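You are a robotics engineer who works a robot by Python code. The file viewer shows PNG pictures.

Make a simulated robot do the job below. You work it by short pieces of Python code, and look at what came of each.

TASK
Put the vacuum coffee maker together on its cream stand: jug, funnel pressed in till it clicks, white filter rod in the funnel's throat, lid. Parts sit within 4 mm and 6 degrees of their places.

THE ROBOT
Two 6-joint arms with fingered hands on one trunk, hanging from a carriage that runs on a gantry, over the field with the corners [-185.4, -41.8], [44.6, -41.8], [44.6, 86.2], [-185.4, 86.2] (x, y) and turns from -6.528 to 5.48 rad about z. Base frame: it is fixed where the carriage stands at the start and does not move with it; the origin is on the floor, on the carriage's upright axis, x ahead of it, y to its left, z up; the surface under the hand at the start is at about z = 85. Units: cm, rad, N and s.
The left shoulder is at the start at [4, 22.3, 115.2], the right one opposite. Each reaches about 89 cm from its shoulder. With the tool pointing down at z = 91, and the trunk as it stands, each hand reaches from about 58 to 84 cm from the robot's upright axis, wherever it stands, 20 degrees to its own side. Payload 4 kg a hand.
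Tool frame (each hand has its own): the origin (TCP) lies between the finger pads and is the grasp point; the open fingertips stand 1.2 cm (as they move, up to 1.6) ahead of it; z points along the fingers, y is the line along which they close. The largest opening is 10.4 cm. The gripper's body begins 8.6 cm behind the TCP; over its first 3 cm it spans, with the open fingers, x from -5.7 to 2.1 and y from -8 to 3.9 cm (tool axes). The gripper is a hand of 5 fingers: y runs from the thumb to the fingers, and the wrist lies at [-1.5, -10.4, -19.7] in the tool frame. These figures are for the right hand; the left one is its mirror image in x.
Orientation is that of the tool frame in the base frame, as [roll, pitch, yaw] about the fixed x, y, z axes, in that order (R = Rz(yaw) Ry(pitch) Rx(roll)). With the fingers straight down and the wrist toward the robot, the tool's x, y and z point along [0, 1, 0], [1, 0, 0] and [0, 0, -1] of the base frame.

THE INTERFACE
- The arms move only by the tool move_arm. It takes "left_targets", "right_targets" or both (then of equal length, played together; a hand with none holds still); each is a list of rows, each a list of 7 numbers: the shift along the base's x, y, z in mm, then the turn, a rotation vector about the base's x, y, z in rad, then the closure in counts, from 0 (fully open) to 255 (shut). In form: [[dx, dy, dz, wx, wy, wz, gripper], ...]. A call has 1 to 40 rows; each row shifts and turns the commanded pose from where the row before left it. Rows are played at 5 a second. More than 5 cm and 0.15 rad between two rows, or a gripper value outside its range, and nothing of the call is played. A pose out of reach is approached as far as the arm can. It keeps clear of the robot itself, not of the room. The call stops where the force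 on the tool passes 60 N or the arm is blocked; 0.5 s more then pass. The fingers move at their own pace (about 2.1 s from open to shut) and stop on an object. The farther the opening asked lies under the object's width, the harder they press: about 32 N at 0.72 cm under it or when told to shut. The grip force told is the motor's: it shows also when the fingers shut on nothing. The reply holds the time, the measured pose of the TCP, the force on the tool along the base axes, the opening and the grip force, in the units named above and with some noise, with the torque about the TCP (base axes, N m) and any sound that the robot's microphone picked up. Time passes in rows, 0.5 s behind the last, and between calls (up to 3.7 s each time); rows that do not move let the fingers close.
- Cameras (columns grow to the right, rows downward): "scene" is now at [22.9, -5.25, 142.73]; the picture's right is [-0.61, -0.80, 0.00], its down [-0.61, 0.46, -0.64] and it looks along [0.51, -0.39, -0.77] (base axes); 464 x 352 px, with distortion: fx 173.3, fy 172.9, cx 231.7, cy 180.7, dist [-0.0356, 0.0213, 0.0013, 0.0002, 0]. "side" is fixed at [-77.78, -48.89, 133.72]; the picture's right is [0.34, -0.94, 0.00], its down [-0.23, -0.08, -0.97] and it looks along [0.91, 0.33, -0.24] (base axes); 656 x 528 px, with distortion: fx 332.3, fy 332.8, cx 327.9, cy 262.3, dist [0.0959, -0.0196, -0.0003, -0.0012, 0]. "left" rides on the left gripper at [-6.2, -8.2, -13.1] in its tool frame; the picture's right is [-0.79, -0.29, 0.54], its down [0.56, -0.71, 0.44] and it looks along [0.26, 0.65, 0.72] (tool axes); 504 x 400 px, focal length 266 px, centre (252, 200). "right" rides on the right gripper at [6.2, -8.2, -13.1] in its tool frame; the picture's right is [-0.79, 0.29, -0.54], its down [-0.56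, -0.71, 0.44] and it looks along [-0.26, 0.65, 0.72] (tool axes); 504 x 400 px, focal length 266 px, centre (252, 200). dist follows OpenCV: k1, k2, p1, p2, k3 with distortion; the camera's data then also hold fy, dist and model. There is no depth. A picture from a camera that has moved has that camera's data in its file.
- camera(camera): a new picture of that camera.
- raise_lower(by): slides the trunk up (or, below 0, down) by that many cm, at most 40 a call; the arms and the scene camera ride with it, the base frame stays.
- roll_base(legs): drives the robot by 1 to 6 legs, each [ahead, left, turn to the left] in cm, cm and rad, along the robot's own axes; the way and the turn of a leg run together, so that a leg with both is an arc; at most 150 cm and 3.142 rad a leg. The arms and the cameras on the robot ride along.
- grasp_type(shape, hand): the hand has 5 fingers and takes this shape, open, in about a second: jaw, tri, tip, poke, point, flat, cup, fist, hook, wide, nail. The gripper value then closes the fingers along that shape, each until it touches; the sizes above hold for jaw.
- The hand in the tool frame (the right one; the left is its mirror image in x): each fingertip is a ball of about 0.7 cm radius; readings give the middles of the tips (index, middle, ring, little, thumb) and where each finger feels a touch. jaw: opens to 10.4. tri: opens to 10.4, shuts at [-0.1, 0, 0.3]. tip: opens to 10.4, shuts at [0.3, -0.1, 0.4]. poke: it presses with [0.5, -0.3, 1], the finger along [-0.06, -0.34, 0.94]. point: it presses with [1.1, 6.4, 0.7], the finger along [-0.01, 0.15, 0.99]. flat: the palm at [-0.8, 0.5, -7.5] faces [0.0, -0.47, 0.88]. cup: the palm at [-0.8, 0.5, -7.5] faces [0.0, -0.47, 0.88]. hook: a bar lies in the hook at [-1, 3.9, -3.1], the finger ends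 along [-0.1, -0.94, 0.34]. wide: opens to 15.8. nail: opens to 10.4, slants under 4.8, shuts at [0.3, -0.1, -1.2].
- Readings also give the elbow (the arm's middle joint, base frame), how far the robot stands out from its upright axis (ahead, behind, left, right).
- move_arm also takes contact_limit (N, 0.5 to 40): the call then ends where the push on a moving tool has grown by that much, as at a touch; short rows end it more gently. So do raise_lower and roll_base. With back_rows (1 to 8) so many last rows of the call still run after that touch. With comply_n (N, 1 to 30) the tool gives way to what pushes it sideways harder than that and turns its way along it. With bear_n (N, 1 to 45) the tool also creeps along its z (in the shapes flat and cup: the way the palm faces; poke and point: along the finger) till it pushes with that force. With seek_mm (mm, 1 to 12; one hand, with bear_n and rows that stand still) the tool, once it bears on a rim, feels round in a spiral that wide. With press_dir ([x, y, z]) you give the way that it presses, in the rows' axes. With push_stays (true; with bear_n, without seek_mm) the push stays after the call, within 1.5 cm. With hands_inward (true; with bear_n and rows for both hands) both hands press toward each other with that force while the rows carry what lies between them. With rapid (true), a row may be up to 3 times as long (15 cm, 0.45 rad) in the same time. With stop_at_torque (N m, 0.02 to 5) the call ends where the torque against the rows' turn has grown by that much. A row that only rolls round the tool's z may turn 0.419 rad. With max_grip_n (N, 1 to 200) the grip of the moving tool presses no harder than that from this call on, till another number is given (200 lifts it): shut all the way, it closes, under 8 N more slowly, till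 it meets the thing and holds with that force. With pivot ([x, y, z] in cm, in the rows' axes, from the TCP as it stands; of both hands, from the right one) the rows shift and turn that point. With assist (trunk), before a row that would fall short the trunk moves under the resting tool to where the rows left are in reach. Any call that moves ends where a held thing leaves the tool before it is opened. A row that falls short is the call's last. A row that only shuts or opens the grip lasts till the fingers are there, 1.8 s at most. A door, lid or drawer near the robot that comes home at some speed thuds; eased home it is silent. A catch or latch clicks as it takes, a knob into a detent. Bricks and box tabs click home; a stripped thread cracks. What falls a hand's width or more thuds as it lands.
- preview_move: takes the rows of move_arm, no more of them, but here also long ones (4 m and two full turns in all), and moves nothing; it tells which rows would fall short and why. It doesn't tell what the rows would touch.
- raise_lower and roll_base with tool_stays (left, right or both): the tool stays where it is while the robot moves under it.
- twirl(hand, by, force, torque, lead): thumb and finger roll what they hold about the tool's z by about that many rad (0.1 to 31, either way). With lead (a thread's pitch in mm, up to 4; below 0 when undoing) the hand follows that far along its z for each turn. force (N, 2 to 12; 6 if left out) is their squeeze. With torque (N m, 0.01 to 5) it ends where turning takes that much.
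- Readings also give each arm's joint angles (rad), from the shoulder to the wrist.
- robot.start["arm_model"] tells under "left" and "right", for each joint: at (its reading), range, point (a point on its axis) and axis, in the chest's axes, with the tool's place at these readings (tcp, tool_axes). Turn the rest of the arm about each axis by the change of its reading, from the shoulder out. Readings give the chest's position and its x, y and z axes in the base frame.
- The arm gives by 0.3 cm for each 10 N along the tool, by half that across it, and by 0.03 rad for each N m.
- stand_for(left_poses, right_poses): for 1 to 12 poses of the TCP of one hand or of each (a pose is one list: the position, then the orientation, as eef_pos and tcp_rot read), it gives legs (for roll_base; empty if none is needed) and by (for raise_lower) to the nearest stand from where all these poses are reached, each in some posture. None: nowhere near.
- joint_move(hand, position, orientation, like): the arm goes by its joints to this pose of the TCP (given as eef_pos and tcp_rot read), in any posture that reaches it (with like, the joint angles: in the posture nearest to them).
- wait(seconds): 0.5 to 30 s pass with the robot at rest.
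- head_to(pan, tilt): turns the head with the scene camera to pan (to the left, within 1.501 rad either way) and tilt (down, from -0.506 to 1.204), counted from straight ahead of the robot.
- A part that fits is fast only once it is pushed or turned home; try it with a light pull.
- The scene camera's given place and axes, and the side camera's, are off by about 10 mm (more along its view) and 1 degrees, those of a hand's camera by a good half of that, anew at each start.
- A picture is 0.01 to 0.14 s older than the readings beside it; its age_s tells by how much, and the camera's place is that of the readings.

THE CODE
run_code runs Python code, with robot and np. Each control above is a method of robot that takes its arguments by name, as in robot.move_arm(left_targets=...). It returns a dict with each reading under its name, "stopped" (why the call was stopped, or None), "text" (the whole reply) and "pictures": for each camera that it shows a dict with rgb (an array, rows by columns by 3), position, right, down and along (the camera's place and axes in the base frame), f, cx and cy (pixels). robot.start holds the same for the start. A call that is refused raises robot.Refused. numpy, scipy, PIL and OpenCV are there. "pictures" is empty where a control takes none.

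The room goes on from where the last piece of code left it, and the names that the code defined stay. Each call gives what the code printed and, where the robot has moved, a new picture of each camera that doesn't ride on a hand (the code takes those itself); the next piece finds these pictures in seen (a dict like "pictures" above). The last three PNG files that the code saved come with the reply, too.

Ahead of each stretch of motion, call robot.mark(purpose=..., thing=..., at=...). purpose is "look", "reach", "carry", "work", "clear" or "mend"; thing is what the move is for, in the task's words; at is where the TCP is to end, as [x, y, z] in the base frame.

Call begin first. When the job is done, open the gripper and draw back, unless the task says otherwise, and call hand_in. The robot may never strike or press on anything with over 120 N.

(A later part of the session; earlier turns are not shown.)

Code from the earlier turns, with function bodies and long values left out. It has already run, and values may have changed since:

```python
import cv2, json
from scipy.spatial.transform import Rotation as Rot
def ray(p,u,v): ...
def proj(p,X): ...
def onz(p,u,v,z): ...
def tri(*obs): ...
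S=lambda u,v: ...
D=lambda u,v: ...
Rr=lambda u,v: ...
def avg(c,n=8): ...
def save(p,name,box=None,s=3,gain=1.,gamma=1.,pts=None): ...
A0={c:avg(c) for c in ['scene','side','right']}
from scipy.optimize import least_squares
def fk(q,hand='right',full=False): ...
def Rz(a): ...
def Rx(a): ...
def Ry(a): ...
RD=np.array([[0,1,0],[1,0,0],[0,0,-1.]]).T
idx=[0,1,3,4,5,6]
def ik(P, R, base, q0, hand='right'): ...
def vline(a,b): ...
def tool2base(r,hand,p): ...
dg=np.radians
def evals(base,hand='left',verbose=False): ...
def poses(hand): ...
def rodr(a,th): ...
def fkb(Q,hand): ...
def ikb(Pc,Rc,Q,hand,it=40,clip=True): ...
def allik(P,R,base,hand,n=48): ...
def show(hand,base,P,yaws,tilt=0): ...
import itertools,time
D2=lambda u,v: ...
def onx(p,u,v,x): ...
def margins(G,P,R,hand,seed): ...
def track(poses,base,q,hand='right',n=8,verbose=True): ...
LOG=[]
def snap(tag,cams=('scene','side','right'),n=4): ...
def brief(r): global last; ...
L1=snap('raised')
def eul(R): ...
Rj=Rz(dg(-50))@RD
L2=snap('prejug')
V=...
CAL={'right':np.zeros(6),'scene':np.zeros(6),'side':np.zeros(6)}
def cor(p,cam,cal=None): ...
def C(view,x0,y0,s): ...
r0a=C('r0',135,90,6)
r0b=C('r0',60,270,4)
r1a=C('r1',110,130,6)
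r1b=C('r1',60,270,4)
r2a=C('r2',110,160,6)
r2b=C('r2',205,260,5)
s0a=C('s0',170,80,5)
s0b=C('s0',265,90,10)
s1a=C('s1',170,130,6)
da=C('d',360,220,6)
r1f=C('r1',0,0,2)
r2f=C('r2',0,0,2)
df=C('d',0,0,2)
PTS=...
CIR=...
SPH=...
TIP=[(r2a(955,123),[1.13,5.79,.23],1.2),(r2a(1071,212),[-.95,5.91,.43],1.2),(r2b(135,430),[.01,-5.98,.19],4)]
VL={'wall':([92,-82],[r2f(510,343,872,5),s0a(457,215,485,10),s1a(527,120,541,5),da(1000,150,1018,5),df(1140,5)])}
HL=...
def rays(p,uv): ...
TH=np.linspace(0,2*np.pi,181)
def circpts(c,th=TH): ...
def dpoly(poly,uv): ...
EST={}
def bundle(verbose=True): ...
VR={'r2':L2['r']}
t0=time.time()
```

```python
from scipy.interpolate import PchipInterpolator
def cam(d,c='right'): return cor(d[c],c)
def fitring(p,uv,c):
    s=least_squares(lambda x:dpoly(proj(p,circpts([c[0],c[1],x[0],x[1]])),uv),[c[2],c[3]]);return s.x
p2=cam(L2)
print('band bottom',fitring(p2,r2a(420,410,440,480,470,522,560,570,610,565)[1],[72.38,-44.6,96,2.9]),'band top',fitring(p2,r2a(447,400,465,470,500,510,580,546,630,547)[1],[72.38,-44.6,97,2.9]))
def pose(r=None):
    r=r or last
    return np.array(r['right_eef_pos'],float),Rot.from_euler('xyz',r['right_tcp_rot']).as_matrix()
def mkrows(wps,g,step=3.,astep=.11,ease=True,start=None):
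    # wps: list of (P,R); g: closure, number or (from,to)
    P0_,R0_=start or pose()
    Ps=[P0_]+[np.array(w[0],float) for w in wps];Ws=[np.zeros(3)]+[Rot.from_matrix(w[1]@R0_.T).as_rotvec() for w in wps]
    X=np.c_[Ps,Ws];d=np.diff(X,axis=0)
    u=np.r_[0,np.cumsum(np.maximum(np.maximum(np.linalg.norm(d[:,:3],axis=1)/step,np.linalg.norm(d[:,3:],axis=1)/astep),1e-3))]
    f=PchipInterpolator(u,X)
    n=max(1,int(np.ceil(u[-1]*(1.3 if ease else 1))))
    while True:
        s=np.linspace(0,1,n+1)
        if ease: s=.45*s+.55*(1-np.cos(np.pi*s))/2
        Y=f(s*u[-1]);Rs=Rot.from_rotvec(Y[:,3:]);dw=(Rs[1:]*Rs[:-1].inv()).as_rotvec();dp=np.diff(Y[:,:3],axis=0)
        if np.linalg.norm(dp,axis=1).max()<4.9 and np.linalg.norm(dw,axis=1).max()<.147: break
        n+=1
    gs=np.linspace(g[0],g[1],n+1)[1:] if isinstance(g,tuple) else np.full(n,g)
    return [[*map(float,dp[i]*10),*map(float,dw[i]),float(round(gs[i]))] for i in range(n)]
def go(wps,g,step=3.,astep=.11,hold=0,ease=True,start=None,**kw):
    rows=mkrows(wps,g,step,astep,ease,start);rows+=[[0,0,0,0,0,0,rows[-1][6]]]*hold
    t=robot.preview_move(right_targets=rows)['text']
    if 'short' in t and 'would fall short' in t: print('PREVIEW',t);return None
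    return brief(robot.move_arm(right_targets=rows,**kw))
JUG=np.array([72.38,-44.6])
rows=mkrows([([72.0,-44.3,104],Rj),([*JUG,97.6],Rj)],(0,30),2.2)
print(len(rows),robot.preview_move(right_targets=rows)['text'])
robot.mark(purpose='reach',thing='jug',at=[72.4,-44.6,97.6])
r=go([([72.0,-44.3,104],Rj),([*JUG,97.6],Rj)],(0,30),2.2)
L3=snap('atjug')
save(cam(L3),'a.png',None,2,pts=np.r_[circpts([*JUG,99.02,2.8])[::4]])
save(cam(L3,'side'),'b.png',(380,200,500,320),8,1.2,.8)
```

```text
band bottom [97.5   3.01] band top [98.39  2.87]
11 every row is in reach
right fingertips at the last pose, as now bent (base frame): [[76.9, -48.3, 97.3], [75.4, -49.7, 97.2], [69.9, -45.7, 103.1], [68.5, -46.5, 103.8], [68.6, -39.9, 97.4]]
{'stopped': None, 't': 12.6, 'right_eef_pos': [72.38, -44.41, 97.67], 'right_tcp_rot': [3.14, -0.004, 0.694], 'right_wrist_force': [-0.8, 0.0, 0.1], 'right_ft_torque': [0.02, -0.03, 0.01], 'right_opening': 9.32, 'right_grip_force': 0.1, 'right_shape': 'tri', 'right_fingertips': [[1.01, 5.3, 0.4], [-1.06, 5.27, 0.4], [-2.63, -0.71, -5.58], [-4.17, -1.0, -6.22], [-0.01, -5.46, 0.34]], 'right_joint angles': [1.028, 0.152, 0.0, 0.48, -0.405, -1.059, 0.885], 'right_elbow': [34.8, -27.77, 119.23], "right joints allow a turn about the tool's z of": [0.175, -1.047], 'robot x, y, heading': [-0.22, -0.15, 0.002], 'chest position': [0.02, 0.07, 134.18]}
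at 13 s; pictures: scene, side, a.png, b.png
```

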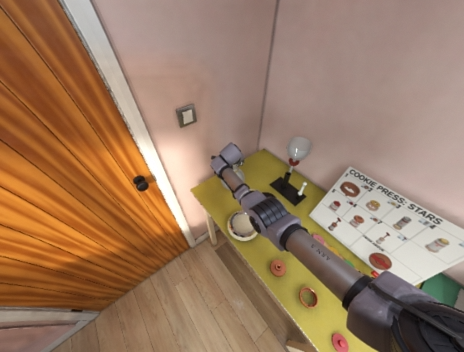

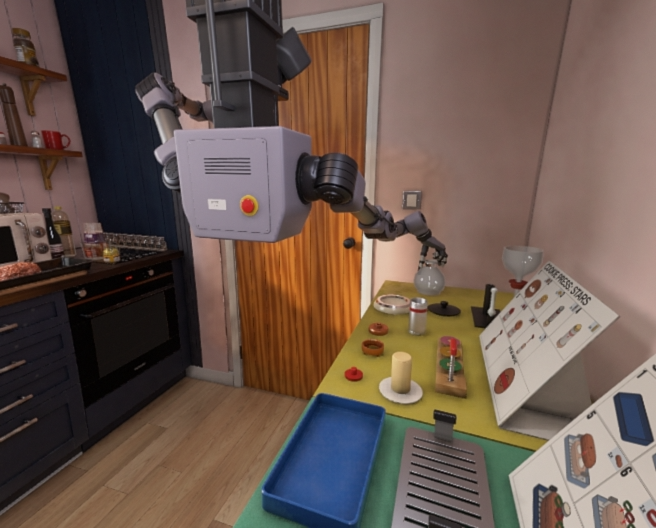

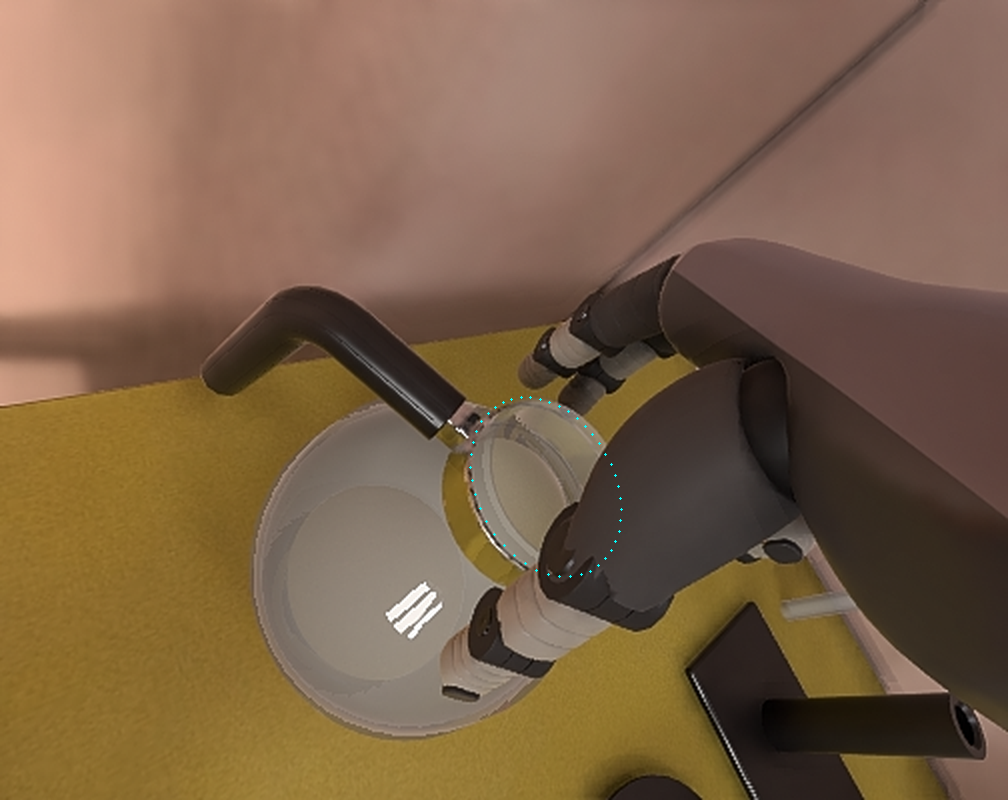

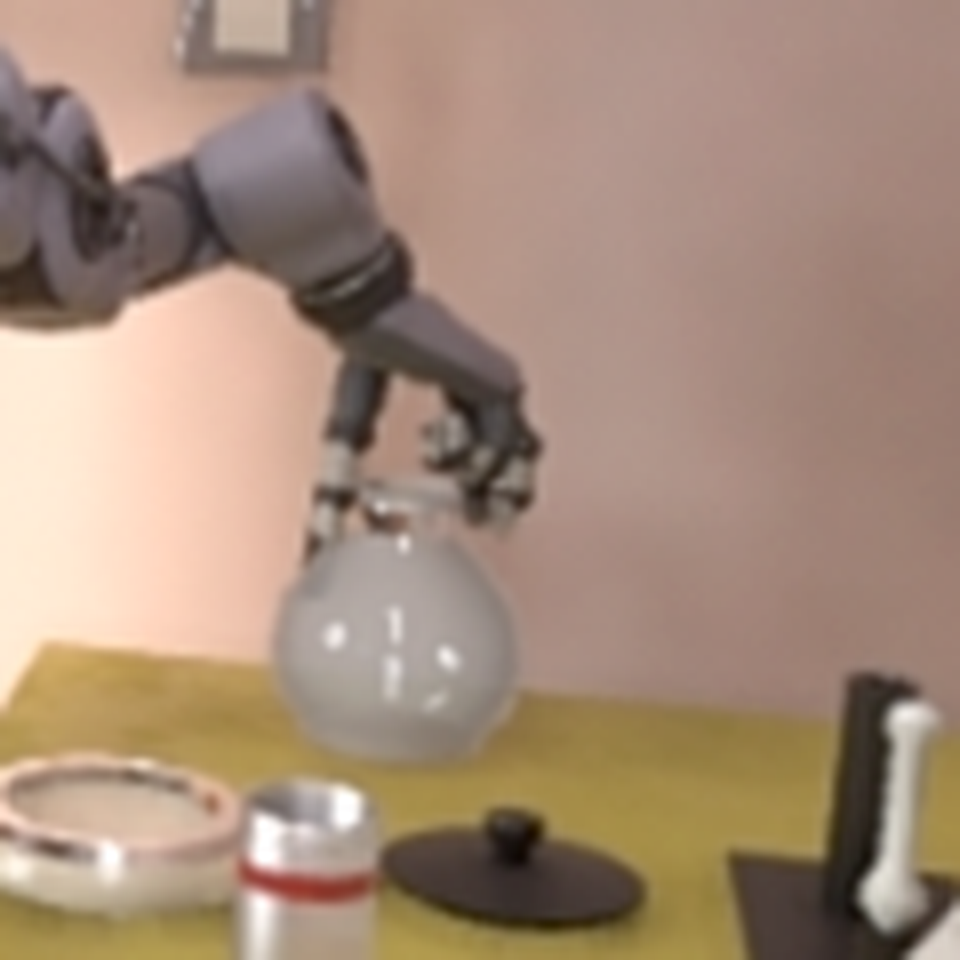

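```python
r=brief(robot.move_arm(right_targets=[[0,0,0,0,0,0,255],[0,0,0,0,0,0,255]],max_grip_n=25))
print(r['text'])
L4=snap('jugheld')
save(cam(L4),'a.png',(90,120,440,400),3,pts=np.r_[circpts([*JUG,99.02,2.8])[::4]])
```

```text
{'stopped': None, 't': 16.0, 'right_eef_pos': [72.43, -44.49, 97.77], 'right_tcp_rot': [3.135, -0.002, 0.691], 'right_wrist_force': [1.0, -0.2, 1.1], 'right_mean force': [0.44, -0.13, 0.5], 'right_ft_torque': [-0.21, -0.15, -0.04], 'right_opening': 4.53, 'right_grip_force': 17.6, 'right_shape': 'tri', 'right_fingertips': [[0.81, 2.71, 0.39], [-1.0, 2.94, 0.41], [-2.72, -0.58, -6.13], [-4.2, -0.87, -6.78], [0.05, -3.51, 0.28]], 'right_touch': [[0.62, 2.4, 0.38], [-0.54, 2.69, 1.16], None, None, [-0.01, -3.05, 0.3]], 'right_joint angles': [1.026, 0.152, 0.0, 0.485, -0.412, -1.059, 0.89], 'right_elbow': [34.47, -27.56, 119.09], "right joints allow a turn about the tool's z of": [0.175, -1.047], 'robot x, y, heading': [-0.22, -0.15, 0.002], 'chest position': [0.04, 0.06, 134.19]}
t: 16.0
left_eef_pos: [59.29, 42.38, 140.92]
left_tcp_rot: [-3.14, -0.001, 1.572]
left_wrist_force: [0.0, -1.5, -0.3]
left_mean force: [0.19, 0.05, -0.08]
left_ft_torque: [0.01, -0.02, 0.01]
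left_opening: 10.34
left_grip_force: 0.0
left_shape: jaw
left_fingertips: [[-1.17, 5.82, 0.26], [1.05, 5.95, 0.44], [3.08, 5.87, -0.01], [5.44, 5.45, -1.81], [0.03, -5.86, 0.25]]
left_joint angles: [-0.387, 2.536, 0.0, 1.192, -0.391, 0.873, 2.864]
left_elbow: [17.51, 42.07, 158.92]
right_eef_pos: [72.43, -44.49, 97.77]
right_tcp_rot: [3.135, -0.002, 0.691]
right_wrist_force: [1.0, -0.2, 1.1]
right_mean force: [0.44, -0.13, 0.5]
right_ft_torque: [-0.21, -0.15, -0.04]
right_opening: 4.53
right_grip_force: 17.6
right_shape: tri
right_fingertips: [[0.81, 2.71, 0.39], [-1.0, 2.94, 0.41], [-2.72, -0.58, -6.13], [-4.2, -0.87, -6.78], [0.05, -3.51, 0.28]]
right_touch: [[0.62, 2.4, 0.38], [-0.54, 2.69, 1.16], -, -, [-0.01, -3.05, 0.3]]
right_joint angles: [1.026, 0.152, 0.0, 0.485, -0.412, -1.059, 0.89]
right_elbow: [34.47, -27.56, 119.09]
right joints allow a turn about the tool's z of: [0.175, -1.047]
trunk travel left (down, up): [-59.5, 20.5]
robot x, y, heading: [-0.22, -0.15, 0.002]
stands out: [77.1, 9.4, 54.7, 50.7]
chest position: [0.04, 0.06, 134.19]
chest axes: [[1.0, 0.0, 0.0002], [0.0, 1.0, -0.0001], [-0.0002, 0.0001, 1.0]]
head pan, tilt: [-0.651, 0.873]
at 16 s; pictures: scene, side, a.png
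```

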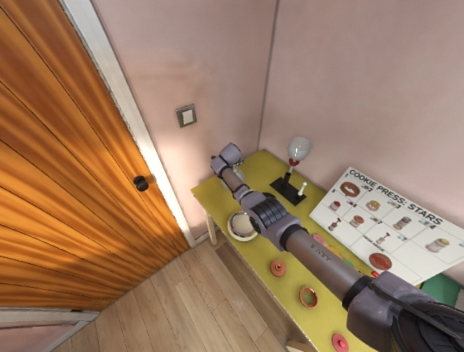

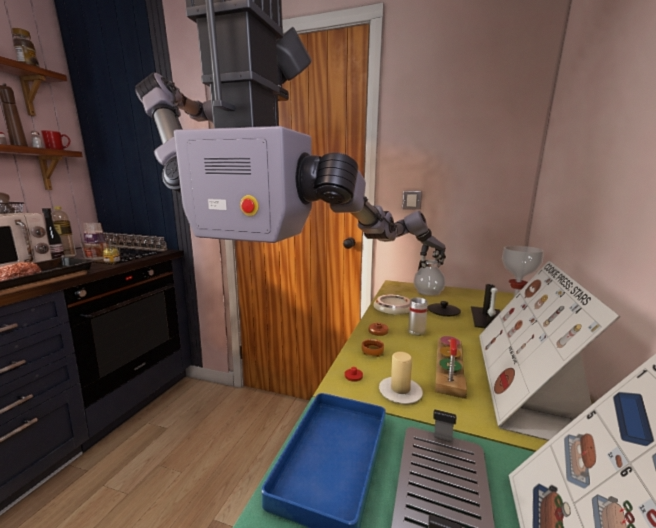

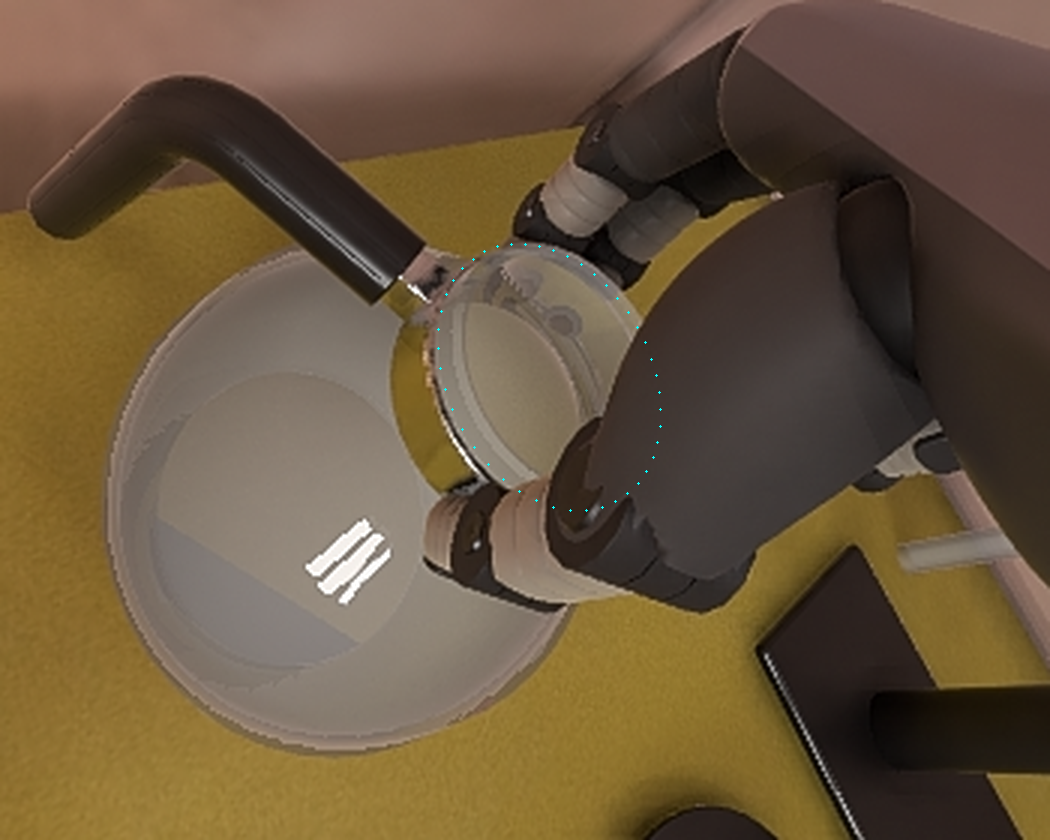

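```python
robot.mark(purpose='carry',thing='jug',at=[48.5,-32.4,100.3])
r=brief(robot.raise_lower(by=8))
L5=snap('juglift')
save(cam(L5),'a.png',(90,120,440,400),3,pts=np.r_[circpts([*JUG,99.02+8,2.8])[::4]])
save(cam(L5,'side'),'b.png',(380,200,500,320),8,1.2,.8,pts=[[*JUG,z] for z in np.arange(90,110,1)])
save(cam(L3),'c.png',(90,120,440,400),3)
```

```text
{'stopped': None, 't': 17.6, 'right_eef_pos': [72.33, -44.45, 105.53], 'right_tcp_rot': [-3.141, -0.002, 0.693], 'right_wrist_force': [-0.5, 0.3, -2.6], 'right_ft_torque': [-0.03, 0.04, 0.0], 'right_opening': 4.05, 'right_grip_force': 24.7, 'right_shape': 'tri', 'right_fingertips': [[0.81, 2.71, 0.39], [-0.99, 2.82, 0.5], [-2.74, -0.48, -6.58], [-4.23, -0.72, -7.09], [-0.1, -3.31, 0.31]], 'right_touch': [[0.67, 2.3, 0.35], [-0.67, 2.48, 0.88], None, None, [-0.11, -2.95, 0.28]], 'right_joint angles': [1.031, 0.152, 0.0, 0.476, -0.407, -1.059, 0.887], 'right_elbow': [34.61, -27.63, 127.08], 'robot x, y, heading': [-0.22, -0.15, 0.002], 'chest position': [-0.11, 0.1, 142.04]}
at 18 s; pictures: scene, side, a.png, b.png, c.png
```

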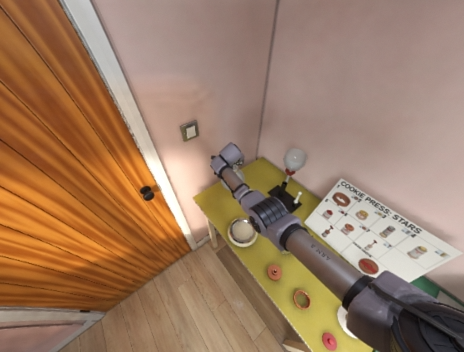

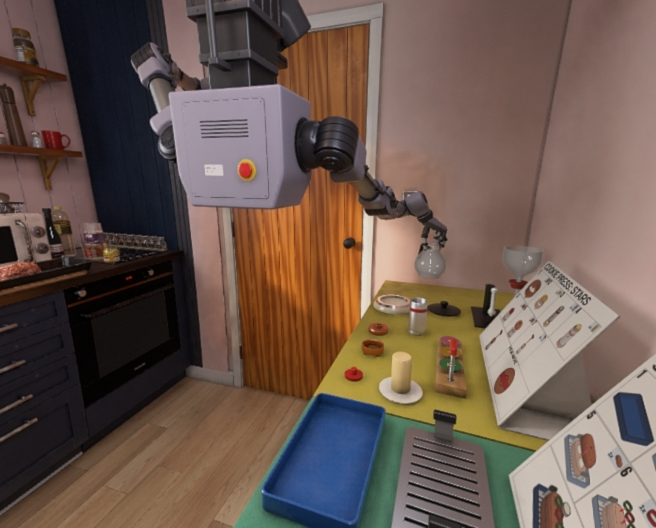

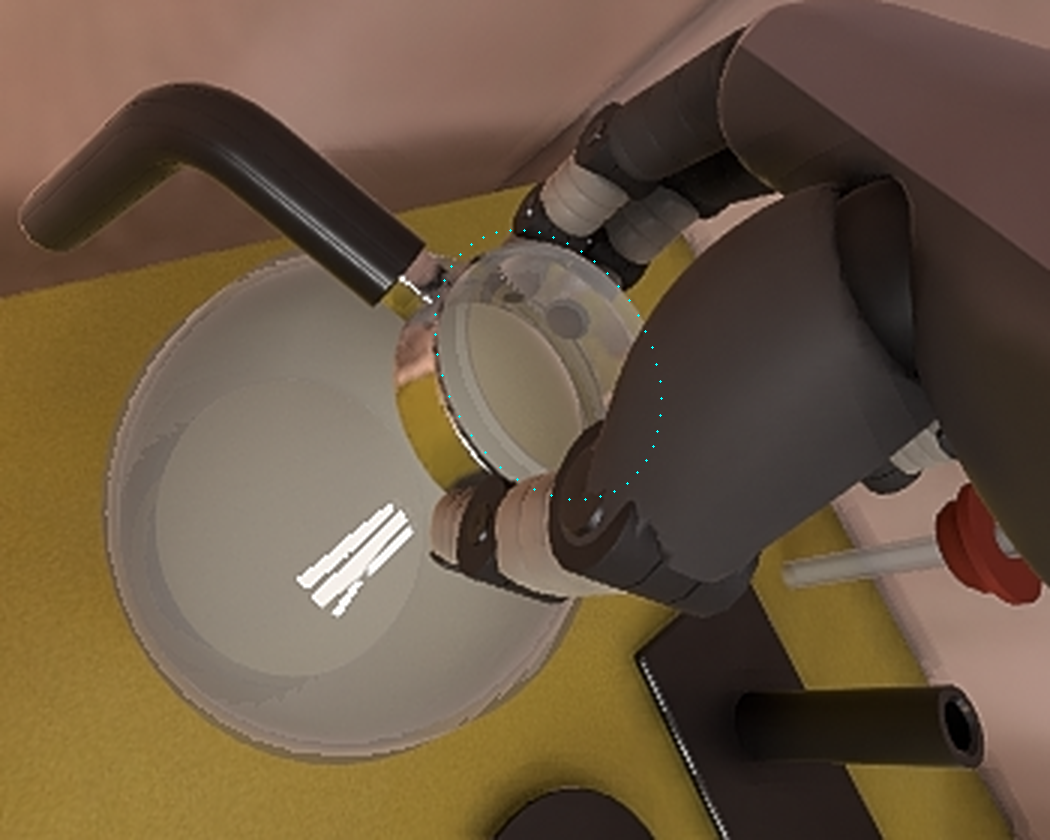

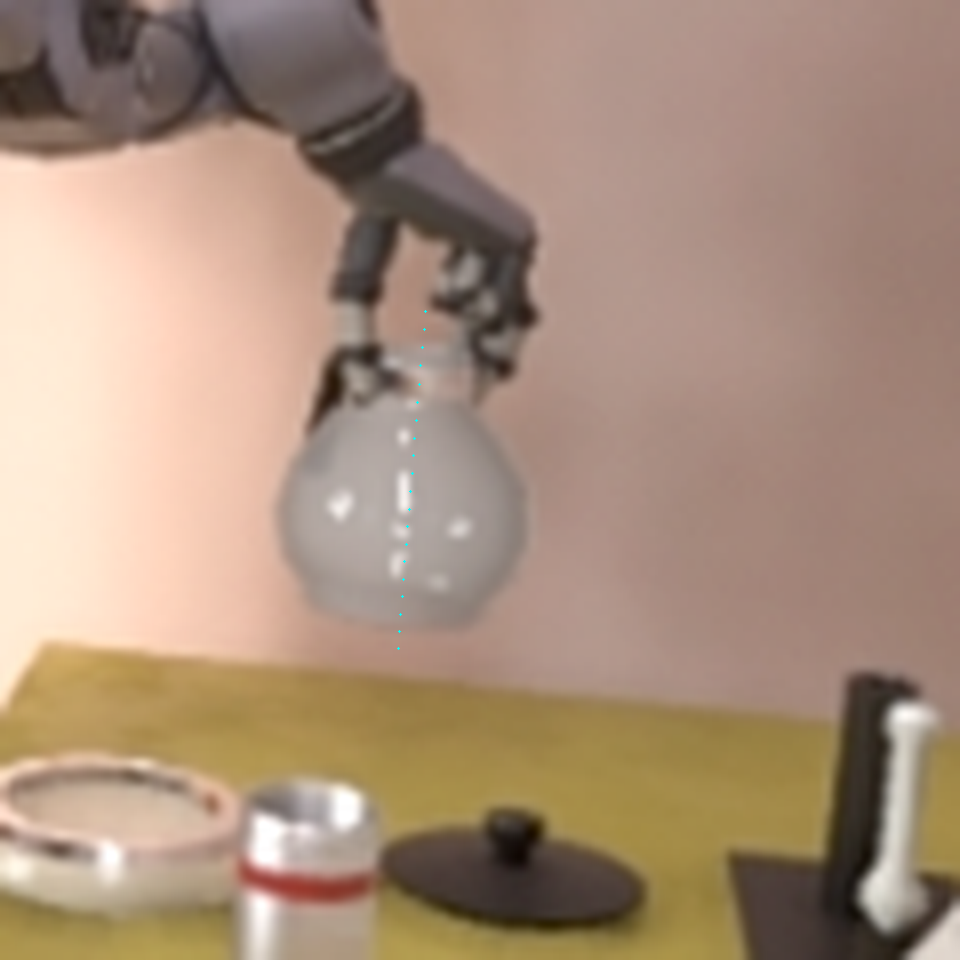

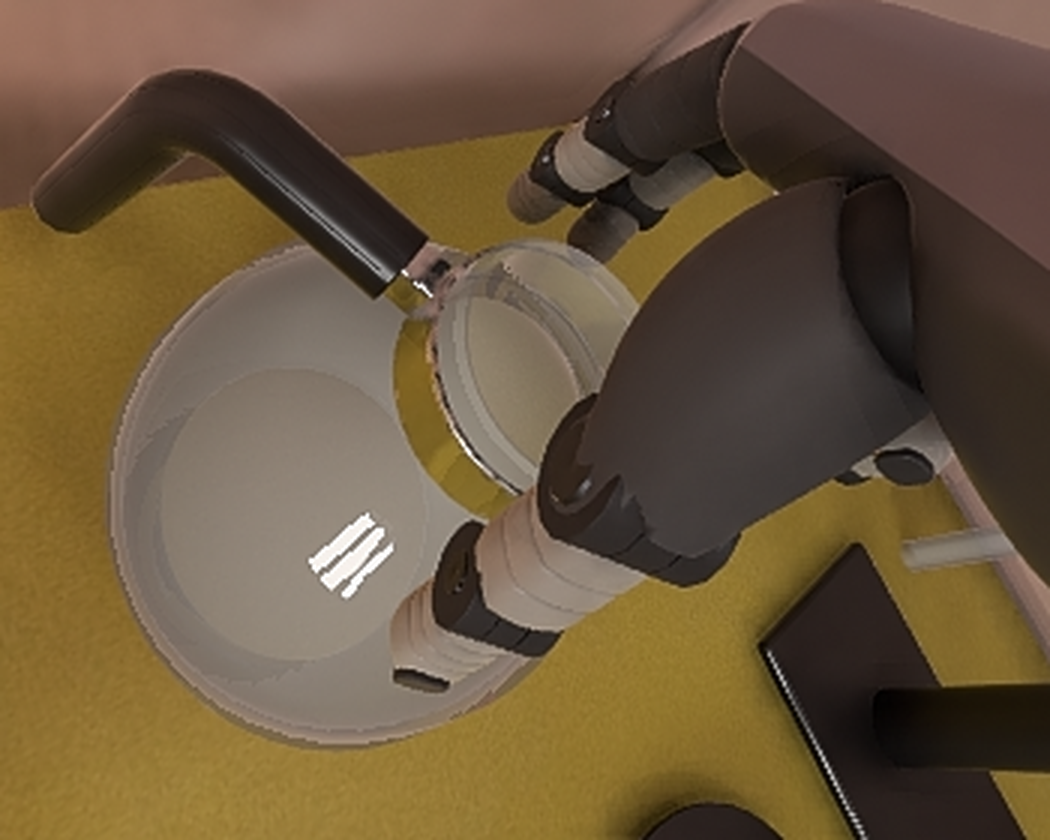

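```python
V['r3']=(L3['right'],'right');V['r5']=(L5['right'],'right');V['s5']=(L5['scene'],'scene')
r3a=C('r3',90,120,3);r5a=C('r5',90,120,3);db=C('d',380,200,8)
PTS['hend']+=[r3a(58,205)]
PTS['rk1']+=[r3a(760,648),r5a(636,657)]
PTS['rk3']=[r3a(856,542),s1a(665,282),s0b(236,626)]
PTS['tube']+=[r5a(961,725),C('r3',0,0,2)(967,725)]
PTS['foot']=[r3a(906,555),r5a(788,574)]
CIR['mouth'][1].append(r3a(545,239,600,259,630,300,480,258,440,345,470,430))
SPH['ball'][1].append(r3a(109,490,150,340,260,250,170,660,340,748,480,712))
CIR['ringout'][1].append(db(105,752,243,808,120,840))
HL['edgex'][1].extend([r3a(0,210,450,146),r5a(0,298,480,193)])
VL['wall'][1].append(C('r3',0,0,2)(925,3,680,217))
save(L5['scene'],'a.png',(215,205,270,260),16,1.1,.9)
save(L5['side'],'b.png',(365,285,425,325),16,1.1,.9)
save(L5['right'],'c.png',(335,255,455,385),8,1.3,.8)
t0=time.time();bundle();print(time.time()-t0)
```

```text
right [-0.6   0.25 -0.66] [-0.39  0.31  0.18] sd [0.09 0.09 0.25]
scene [ 0.22  0.05 -1.65] [0.59 0.39 0.85] sd [0.36 0.44 0.37]
side [0.02 0.09 0.38] [ 0.33  0.58 -0.01] sd [0.49 0.5  0.49]
corner [ 84.46 -23.33  84.75] sd [0.33 0.24 0.29] rms 0.5 max 0.8
knob [ 51.5  -51.02  88.55] sd [0.11 0.14 0.22] rms 0.7 max 1.5
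rodtop [ 42.36 -65.78  98.18] sd [0.11 0.13 0.2 ] rms 0.4 max 1.0
hend [ 81.65 -39.17  90.47] sd [0.18 0.21 0.33] rms 0.6 max 1.0
red [ 25.3  -30.99  87.45] sd [0.17 0.16 0.3 ] rms 0.2 max 0.5
tube [ 52.43 -65.86  96.67] sd [0.11 0.16 0.21] rms 0.4 max 0.8
rk1 [ 58.72 -60.87  85.31] sd [0.1  0.16 0.22] rms 0.4 max 0.8
rk2 [ 40.39 -71.18  84.96] sd [0.43 0.96 1.03] rms 0.2 max 0.3
cardb [ 32.16 -61.81  85.31] sd [0.16 0.2  0.29] rms 0.7 max 1.1
cardt [ 32.13 -76.87 111.18] sd [0.16 0.21 0.24] rms 0.1 max 0.1
wood [ 25.19 -49.77  85.64] sd [0.18 0.48 1.07] rms 0.1 max 0.1
barrel [ 29.17 -42.88  95.73] sd [0.16 0.16 0.28] rms 0.4 max 0.6
gasket [ 56.21 -74.92  97.66] sd [0.27 0.23 0.28] rms 0.1 max 0.2
farcorner [ 84.56 -82.44  84.75] sd [0.44 0.52 0.29] rms 0.4 max 0.5
rk3 [ 58.82 -70.79  85.26] sd [0.14 0.3  0.29] rms 0.2 max 0.4
foot [ 56.02 -75.44  84.48] sd [0.36 0.93 0.67] rms 0.3 max 0.5
lid [ 51.38 -50.9   85.92   5.95] sd [0.11 0.14 0.21 0.03] rms 0.6 max 1.7
ringout [ 48.69 -32.47  88.26   6.35] sd [0.2  0.15 0.28 0.04] rms 0.4 max 1.0
mouth [ 72.31 -44.56  99.15   2.8 ] sd [0.08 0.18 0.21 0.03] rms 1.4 max 4.6
ball [ 72.4  -44.64  90.02   6.73] sd [0.09 0.18 0.24 0.05] rms 0.9 max 2.4
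wall [ 90.68 -82.7 ] sd [0.23 0.37] rms 0.7 max 1.7
edgex [84.34  0.  ] sd [0.35 0.01] rms 0.8 max 2.1
edgey [-22.96   1.57] sd [0.27 0.01] rms 0.6 max 1.3
tip [ 0.3  -0.1  -0.17  0.02 -0.26  0.35]
30.76513385772705
at 18 s; pictures: a.png, b.png, c.png
```

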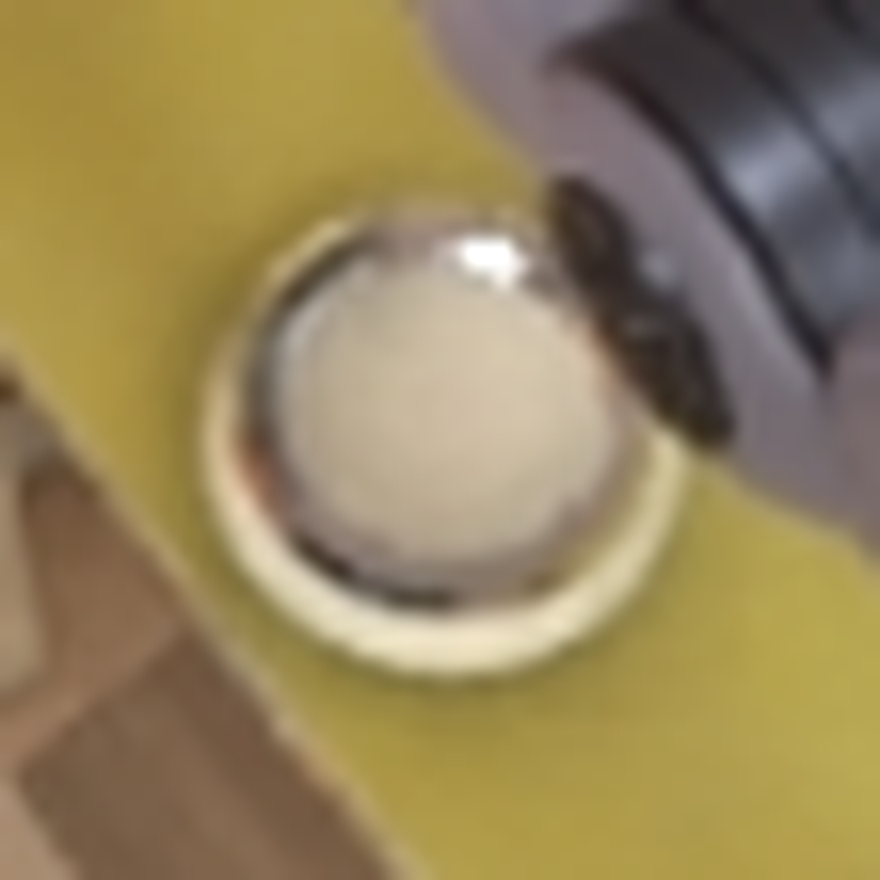

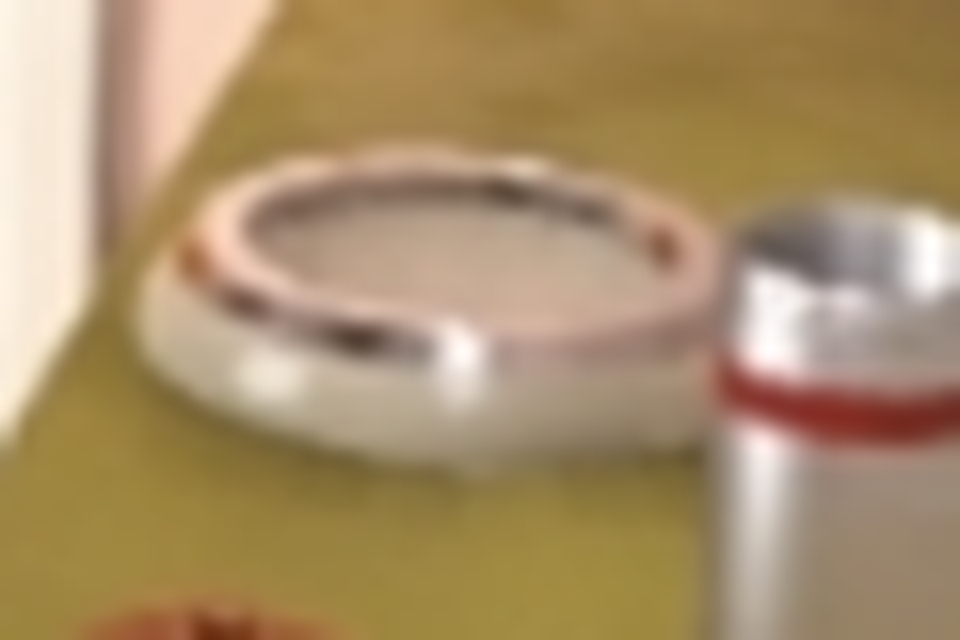

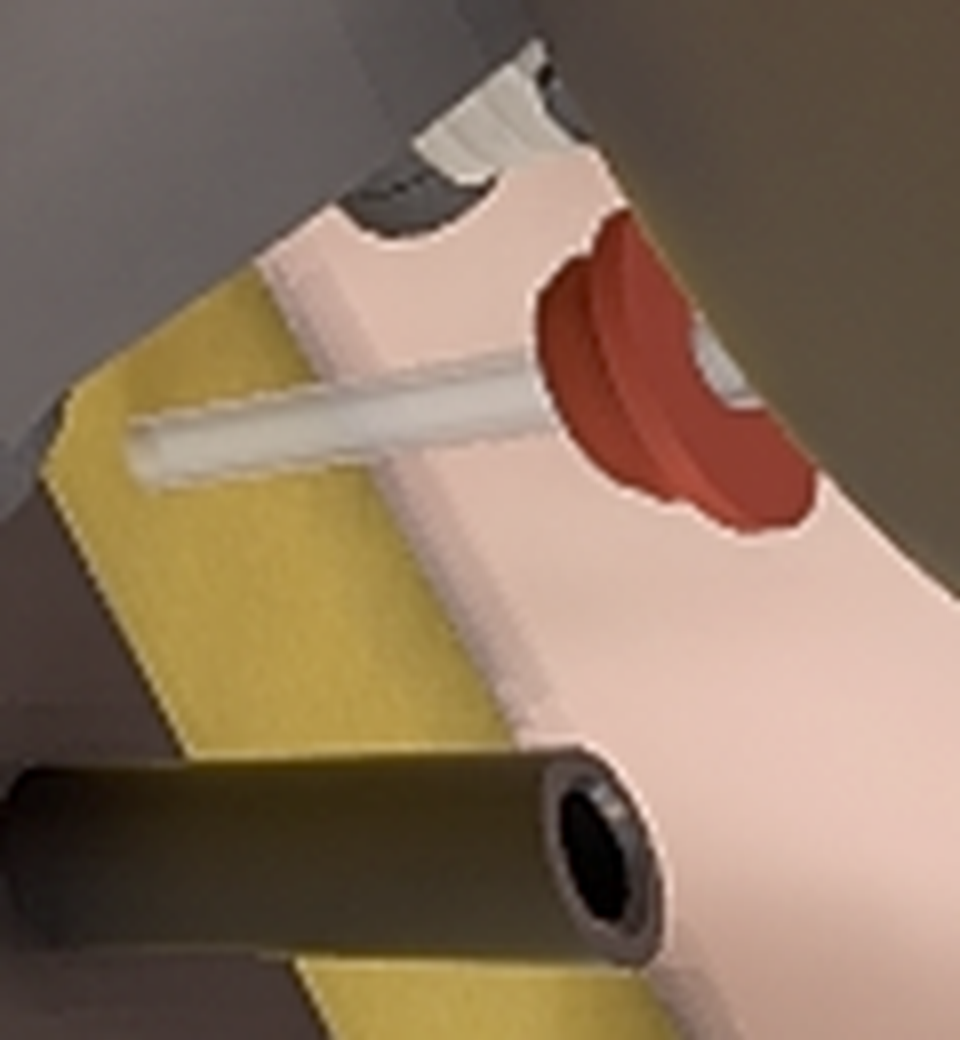

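```python
def fitc(p,uv,x0,fix):
    x0=np.array(x0,float);fr=[i for i in range(4) if i not in fix]
    def f(x):
        c=x0.copy();c[fr]=x;return dpoly(proj(p,circpts(c)),uv)
    s=least_squares(f,x0[fr]);c=x0.copy();c[fr]=s.x;return c,np.abs(s.fun).max().round(1)
b3,e=fitc(cam(L3),r3a(162,500,200,402,290,367,380,402,428,520,385,622,295,660,205,620)[1],[72.36,-44.6,85.3,4.5],[2]);print(b3,e)
dz=pose(L5['r'])[0][2]-pose(L3['r'])[0][2]
b5,e=fitc(cam(L5),r5a(157,515,195,413,285,378,375,412,422,535,378,637,290,675,200,632)[1],b3+[0,0,dz,0],[2,3]);print(b5,e)
print('ring inner',fitc(cam(L1),r1a(180,630,215,545,290,522,380,552,432,650,395,740,315,768,220,730)[1],[48.7,-32.5,88.26,5],[2]),fitc(cam(LOG[0]),r0a(165,650,200,568,280,538,400,570,483,710,450,800,360,833,220,770)[1],[48.7,-32.5,88.26,5],[2]))
Pn,Rn=pose(L5['r'])
foot_t=Rn.T@(np.r_[JUG+(b5-b3)[:2],84.9+dz]-Pn);print('foot in tool',foot_t, 'touch',L5['r']['right_touch'])
mouth_t=np.array([0,-.2,-1.45]);ax=(foot_t-mouth_t);print('tilt deg',np.degrees(ax[:2]/ax[2]))
ST=np.array([48.68,-32.47])
Rs_=Rz(dg(-45))@RD
tgt=np.r_[ST,89.6]-Rs_@foot_t;print(tgt)
track([('a',Pn,Rn),('b',[52,-34,105],Rs_),('c',tgt,Rs_),('d',tgt-[0,0,2.5],Rs_)],(0,0,142,0),np.array(last['right_joint angles'])[idx])
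```

```text
[ 72.32 -44.68  85.3    4.56] 1.5
[ 71.9  -44.46  93.16   4.56] 1.5
ring inner (array([ 48.69, -32.7 ,  88.26,   5.17]), np.float64(0.9)) (array([ 48.57, -32.49,  88.26,   5.27]), np.float64(0.7))
foot in tool [-0.27 -0.28 12.77] touch [[0.67, 2.3, 0.35], [-0.67, 2.48, 0.88], None, None, [-0.11, -2.95, 0.28]]
tilt deg [-1.08 -0.31]
[ 49.07 -32.48 102.37]
     a [ 1.03  0.15  0.48 -0.4  -1.06  0.88] err 0.00 marg 0.45 elbow [ 35. -28. 127.] wrist [ 64. -37. 125.]
     b [ 0.28 -0.01  1.8  -0.45 -1.59  0.66] err 0.00 marg 0.39 elbow [ 17. -22. 110.] wrist [ 44. -28. 125.]
     c [ 0.17 -0.06  1.86 -0.5  -1.54  0.67] err 0.00 marg 0.34 elbow [ 13. -20. 109.] wrist [ 41. -26. 122.]
     d [ 0.14 -0.06  1.81 -0.5  -1.47  0.71] err 0.00 marg 0.34 elbow [ 12. -20. 108.] wrist [ 41. -26. 120.]
at 18 s; pictures: none, as the robot has not moved
```

```python
tgt=np.r_[ST,89.3]-Rs_@foot_t
robot.mark(purpose='carry',thing='jug',at=[float(tgt[0]),float(tgt[1]),100.2])
r=go([([tgt[0]+2.5,tgt[1]-1.2,104.6],Rs_),(tgt,Rs_)],255,2.4)
L6=snap('overstand')
ring=circpts([*ST,88.26,6.35])[::4];ringi=circpts([*ST,88.26,5.22])[::4]
save(cam(L6),'a.png',(90,170,340,400),4,1.2,.8)
save(cam(L6),'c.png',(90,170,340,400),4,1.2,.8,pts=np.r_[ring,ringi])
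save(cam(L6,'side'),'b.png',(360,245,440,325),12,1.1,.9,pts=np.r_[ring,[[*ST,z] for z in np.arange(88,104,1)]])
```

```text
{'stopped': None, 't': 21.7, 'right_eef_pos': [49.24, -32.47, 102.1], 'right_tcp_rot': [3.141, -0.004, 0.784], 'right_wrist_force': [0.2, 0.0, -3.2], 'right_ft_torque': [-0.01, 0.0, 0.01], 'right_opening': 4.03, 'right_grip_force': 25.4, 'right_shape': 'tri', 'right_fingertips': [[0.81, 2.71, 0.39], [-0.99, 2.82, 0.5], [-2.78, -0.33, -6.57], [-4.23, -0.72, -7.09], [0.04, -3.3, 0.29]], 'right_touch': [[0.71, 2.3, 0.48], [-0.77, 2.49, 0.73], None, None, [-0.08, -2.84, 0.28]], 'right_joint angles': [0.175, -0.063, 0.0, 1.85, -0.499, -1.529, 0.674], 'right_elbow': [12.9, -20.1, 108.66], "right joints allow a turn about the tool's z of": [1.047, -2.443], 'robot x, y, heading': [-0.22, -0.15, 0.002], 'chest position': [-0.1, 0.11, 142.05]}
at 22 s; pictures: scene, side, a.png, c.png, b.png
```

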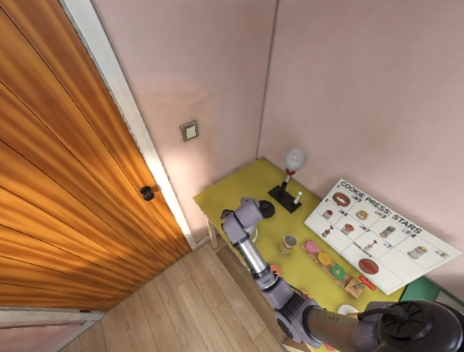

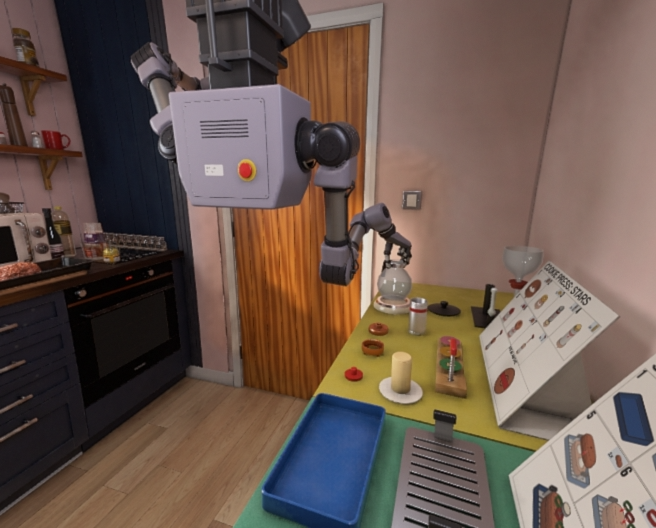

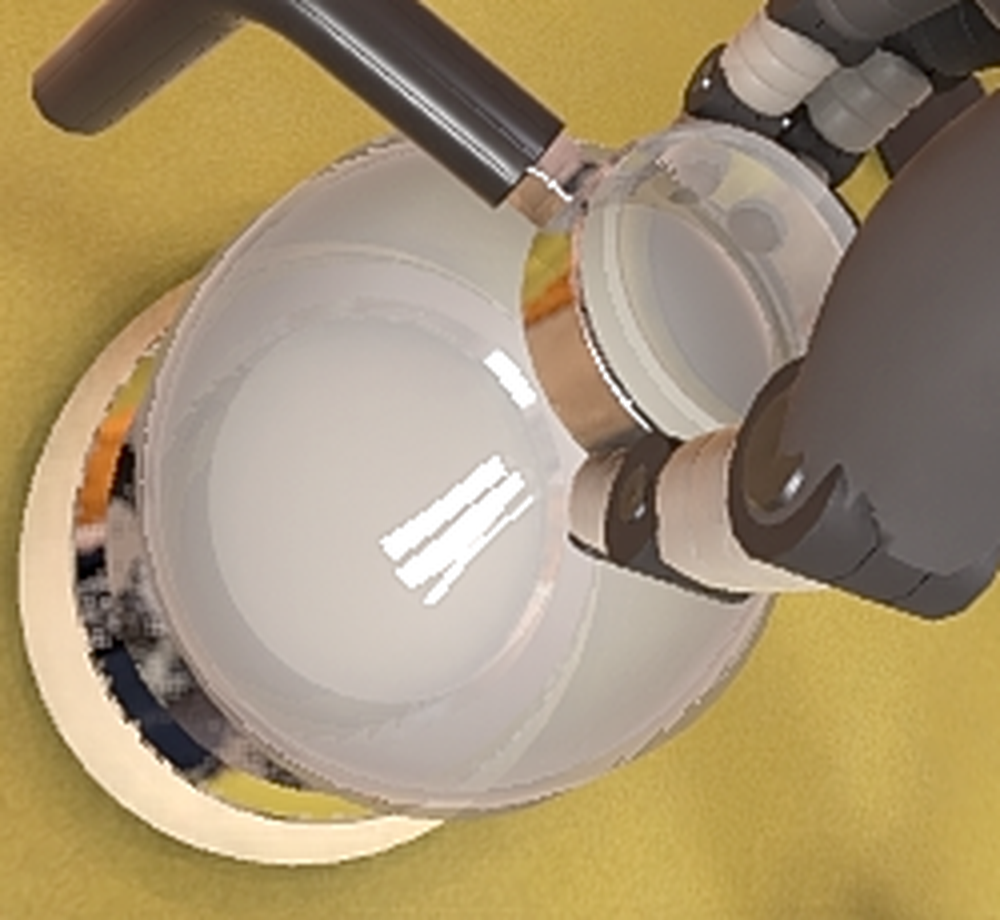

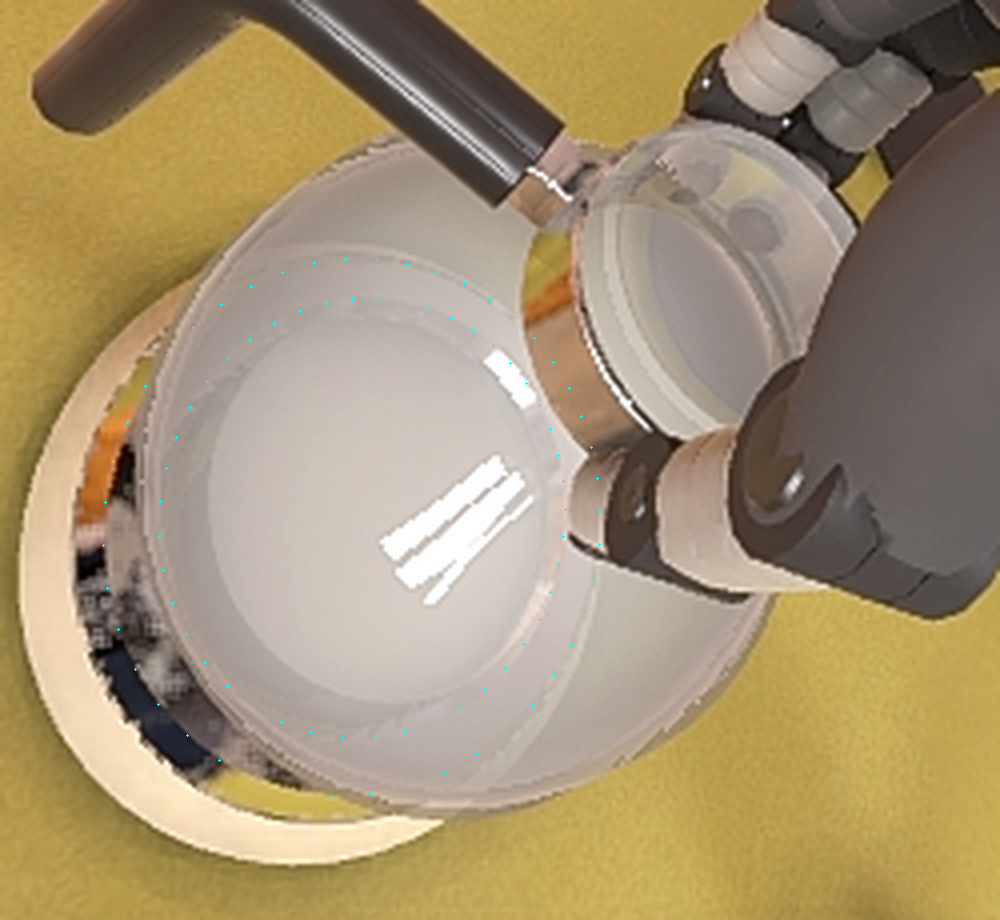

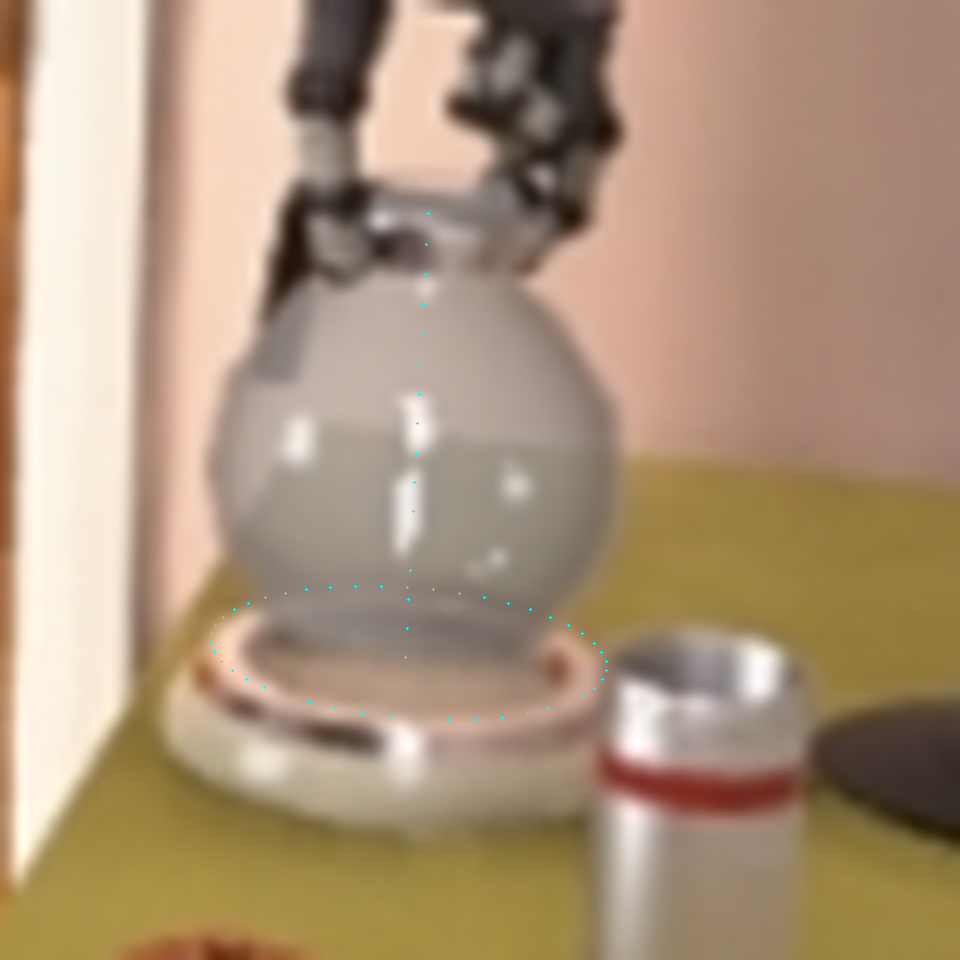

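```python
r=brief(robot.move_arm(right_targets=[[-0.2,0,-4,0,0,0,255]]*3+[[0,0,-2.5,0,0,0,255]]*7,contact_limit=4))
L7=snap('jugdown')
save(cam(L7),'a.png',(90,170,340,400),4,1.2,.8,pts=np.r_[ring,ringi])
save(cam(L7,'side'),'b.png',(360,245,440,325),12,1.1,.9,pts=np.r_[ring,[[*ST,z] for z in np.arange(88,104,1)]])
```

```text
{'stopped': "stopped in row 9 (right hand): the force on the tool changed by as much as was asked; the commanded pose now lies on the row's line, as far along as the tool got", 't': 24.0, 'right_eef_pos': [49.14, -32.48, 100.24], 'right_tcp_rot': [3.141, -0.004, 0.784], 'right_wrist_force': [-0.5, 0.8, -1.3], 'right_ft_torque': [-0.01, 0.02, 0.02], 'right_opening': 4.02, 'right_grip_force': 24.7, 'right_shape': 'tri', 'right_fingertips': [[0.81, 2.71, 0.39], [-1.05, 2.77, 0.32], [-2.78, -0.33, -6.57], [-4.23, -0.72, -7.09], [-0.04, -3.39, 0.29]], 'right_touch': [[0.68, 2.25, 0.46], [-0.84, 2.41, 0.61], None, None, [-0.09, -2.92, 0.3]], 'right_joint angles': [0.147, -0.058, 0.0, 1.817, -0.496, -1.477, 0.702], 'right_elbow': [12.19, -20.16, 108.29], "right joints allow a turn about the tool's z of": [1.222, -2.443], 'robot x, y, heading': [-0.22, -0.15, 0.002], 'chest position': [-0.1, 0.1, 142.05], 'stopped in row 9 (right hand)': "the force on the tool changed by as much as was asked; the commanded pose now lies on the row's line, as far along as the tool got"}
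at 24 s; pictures: scene, side, a.png, b.png
```

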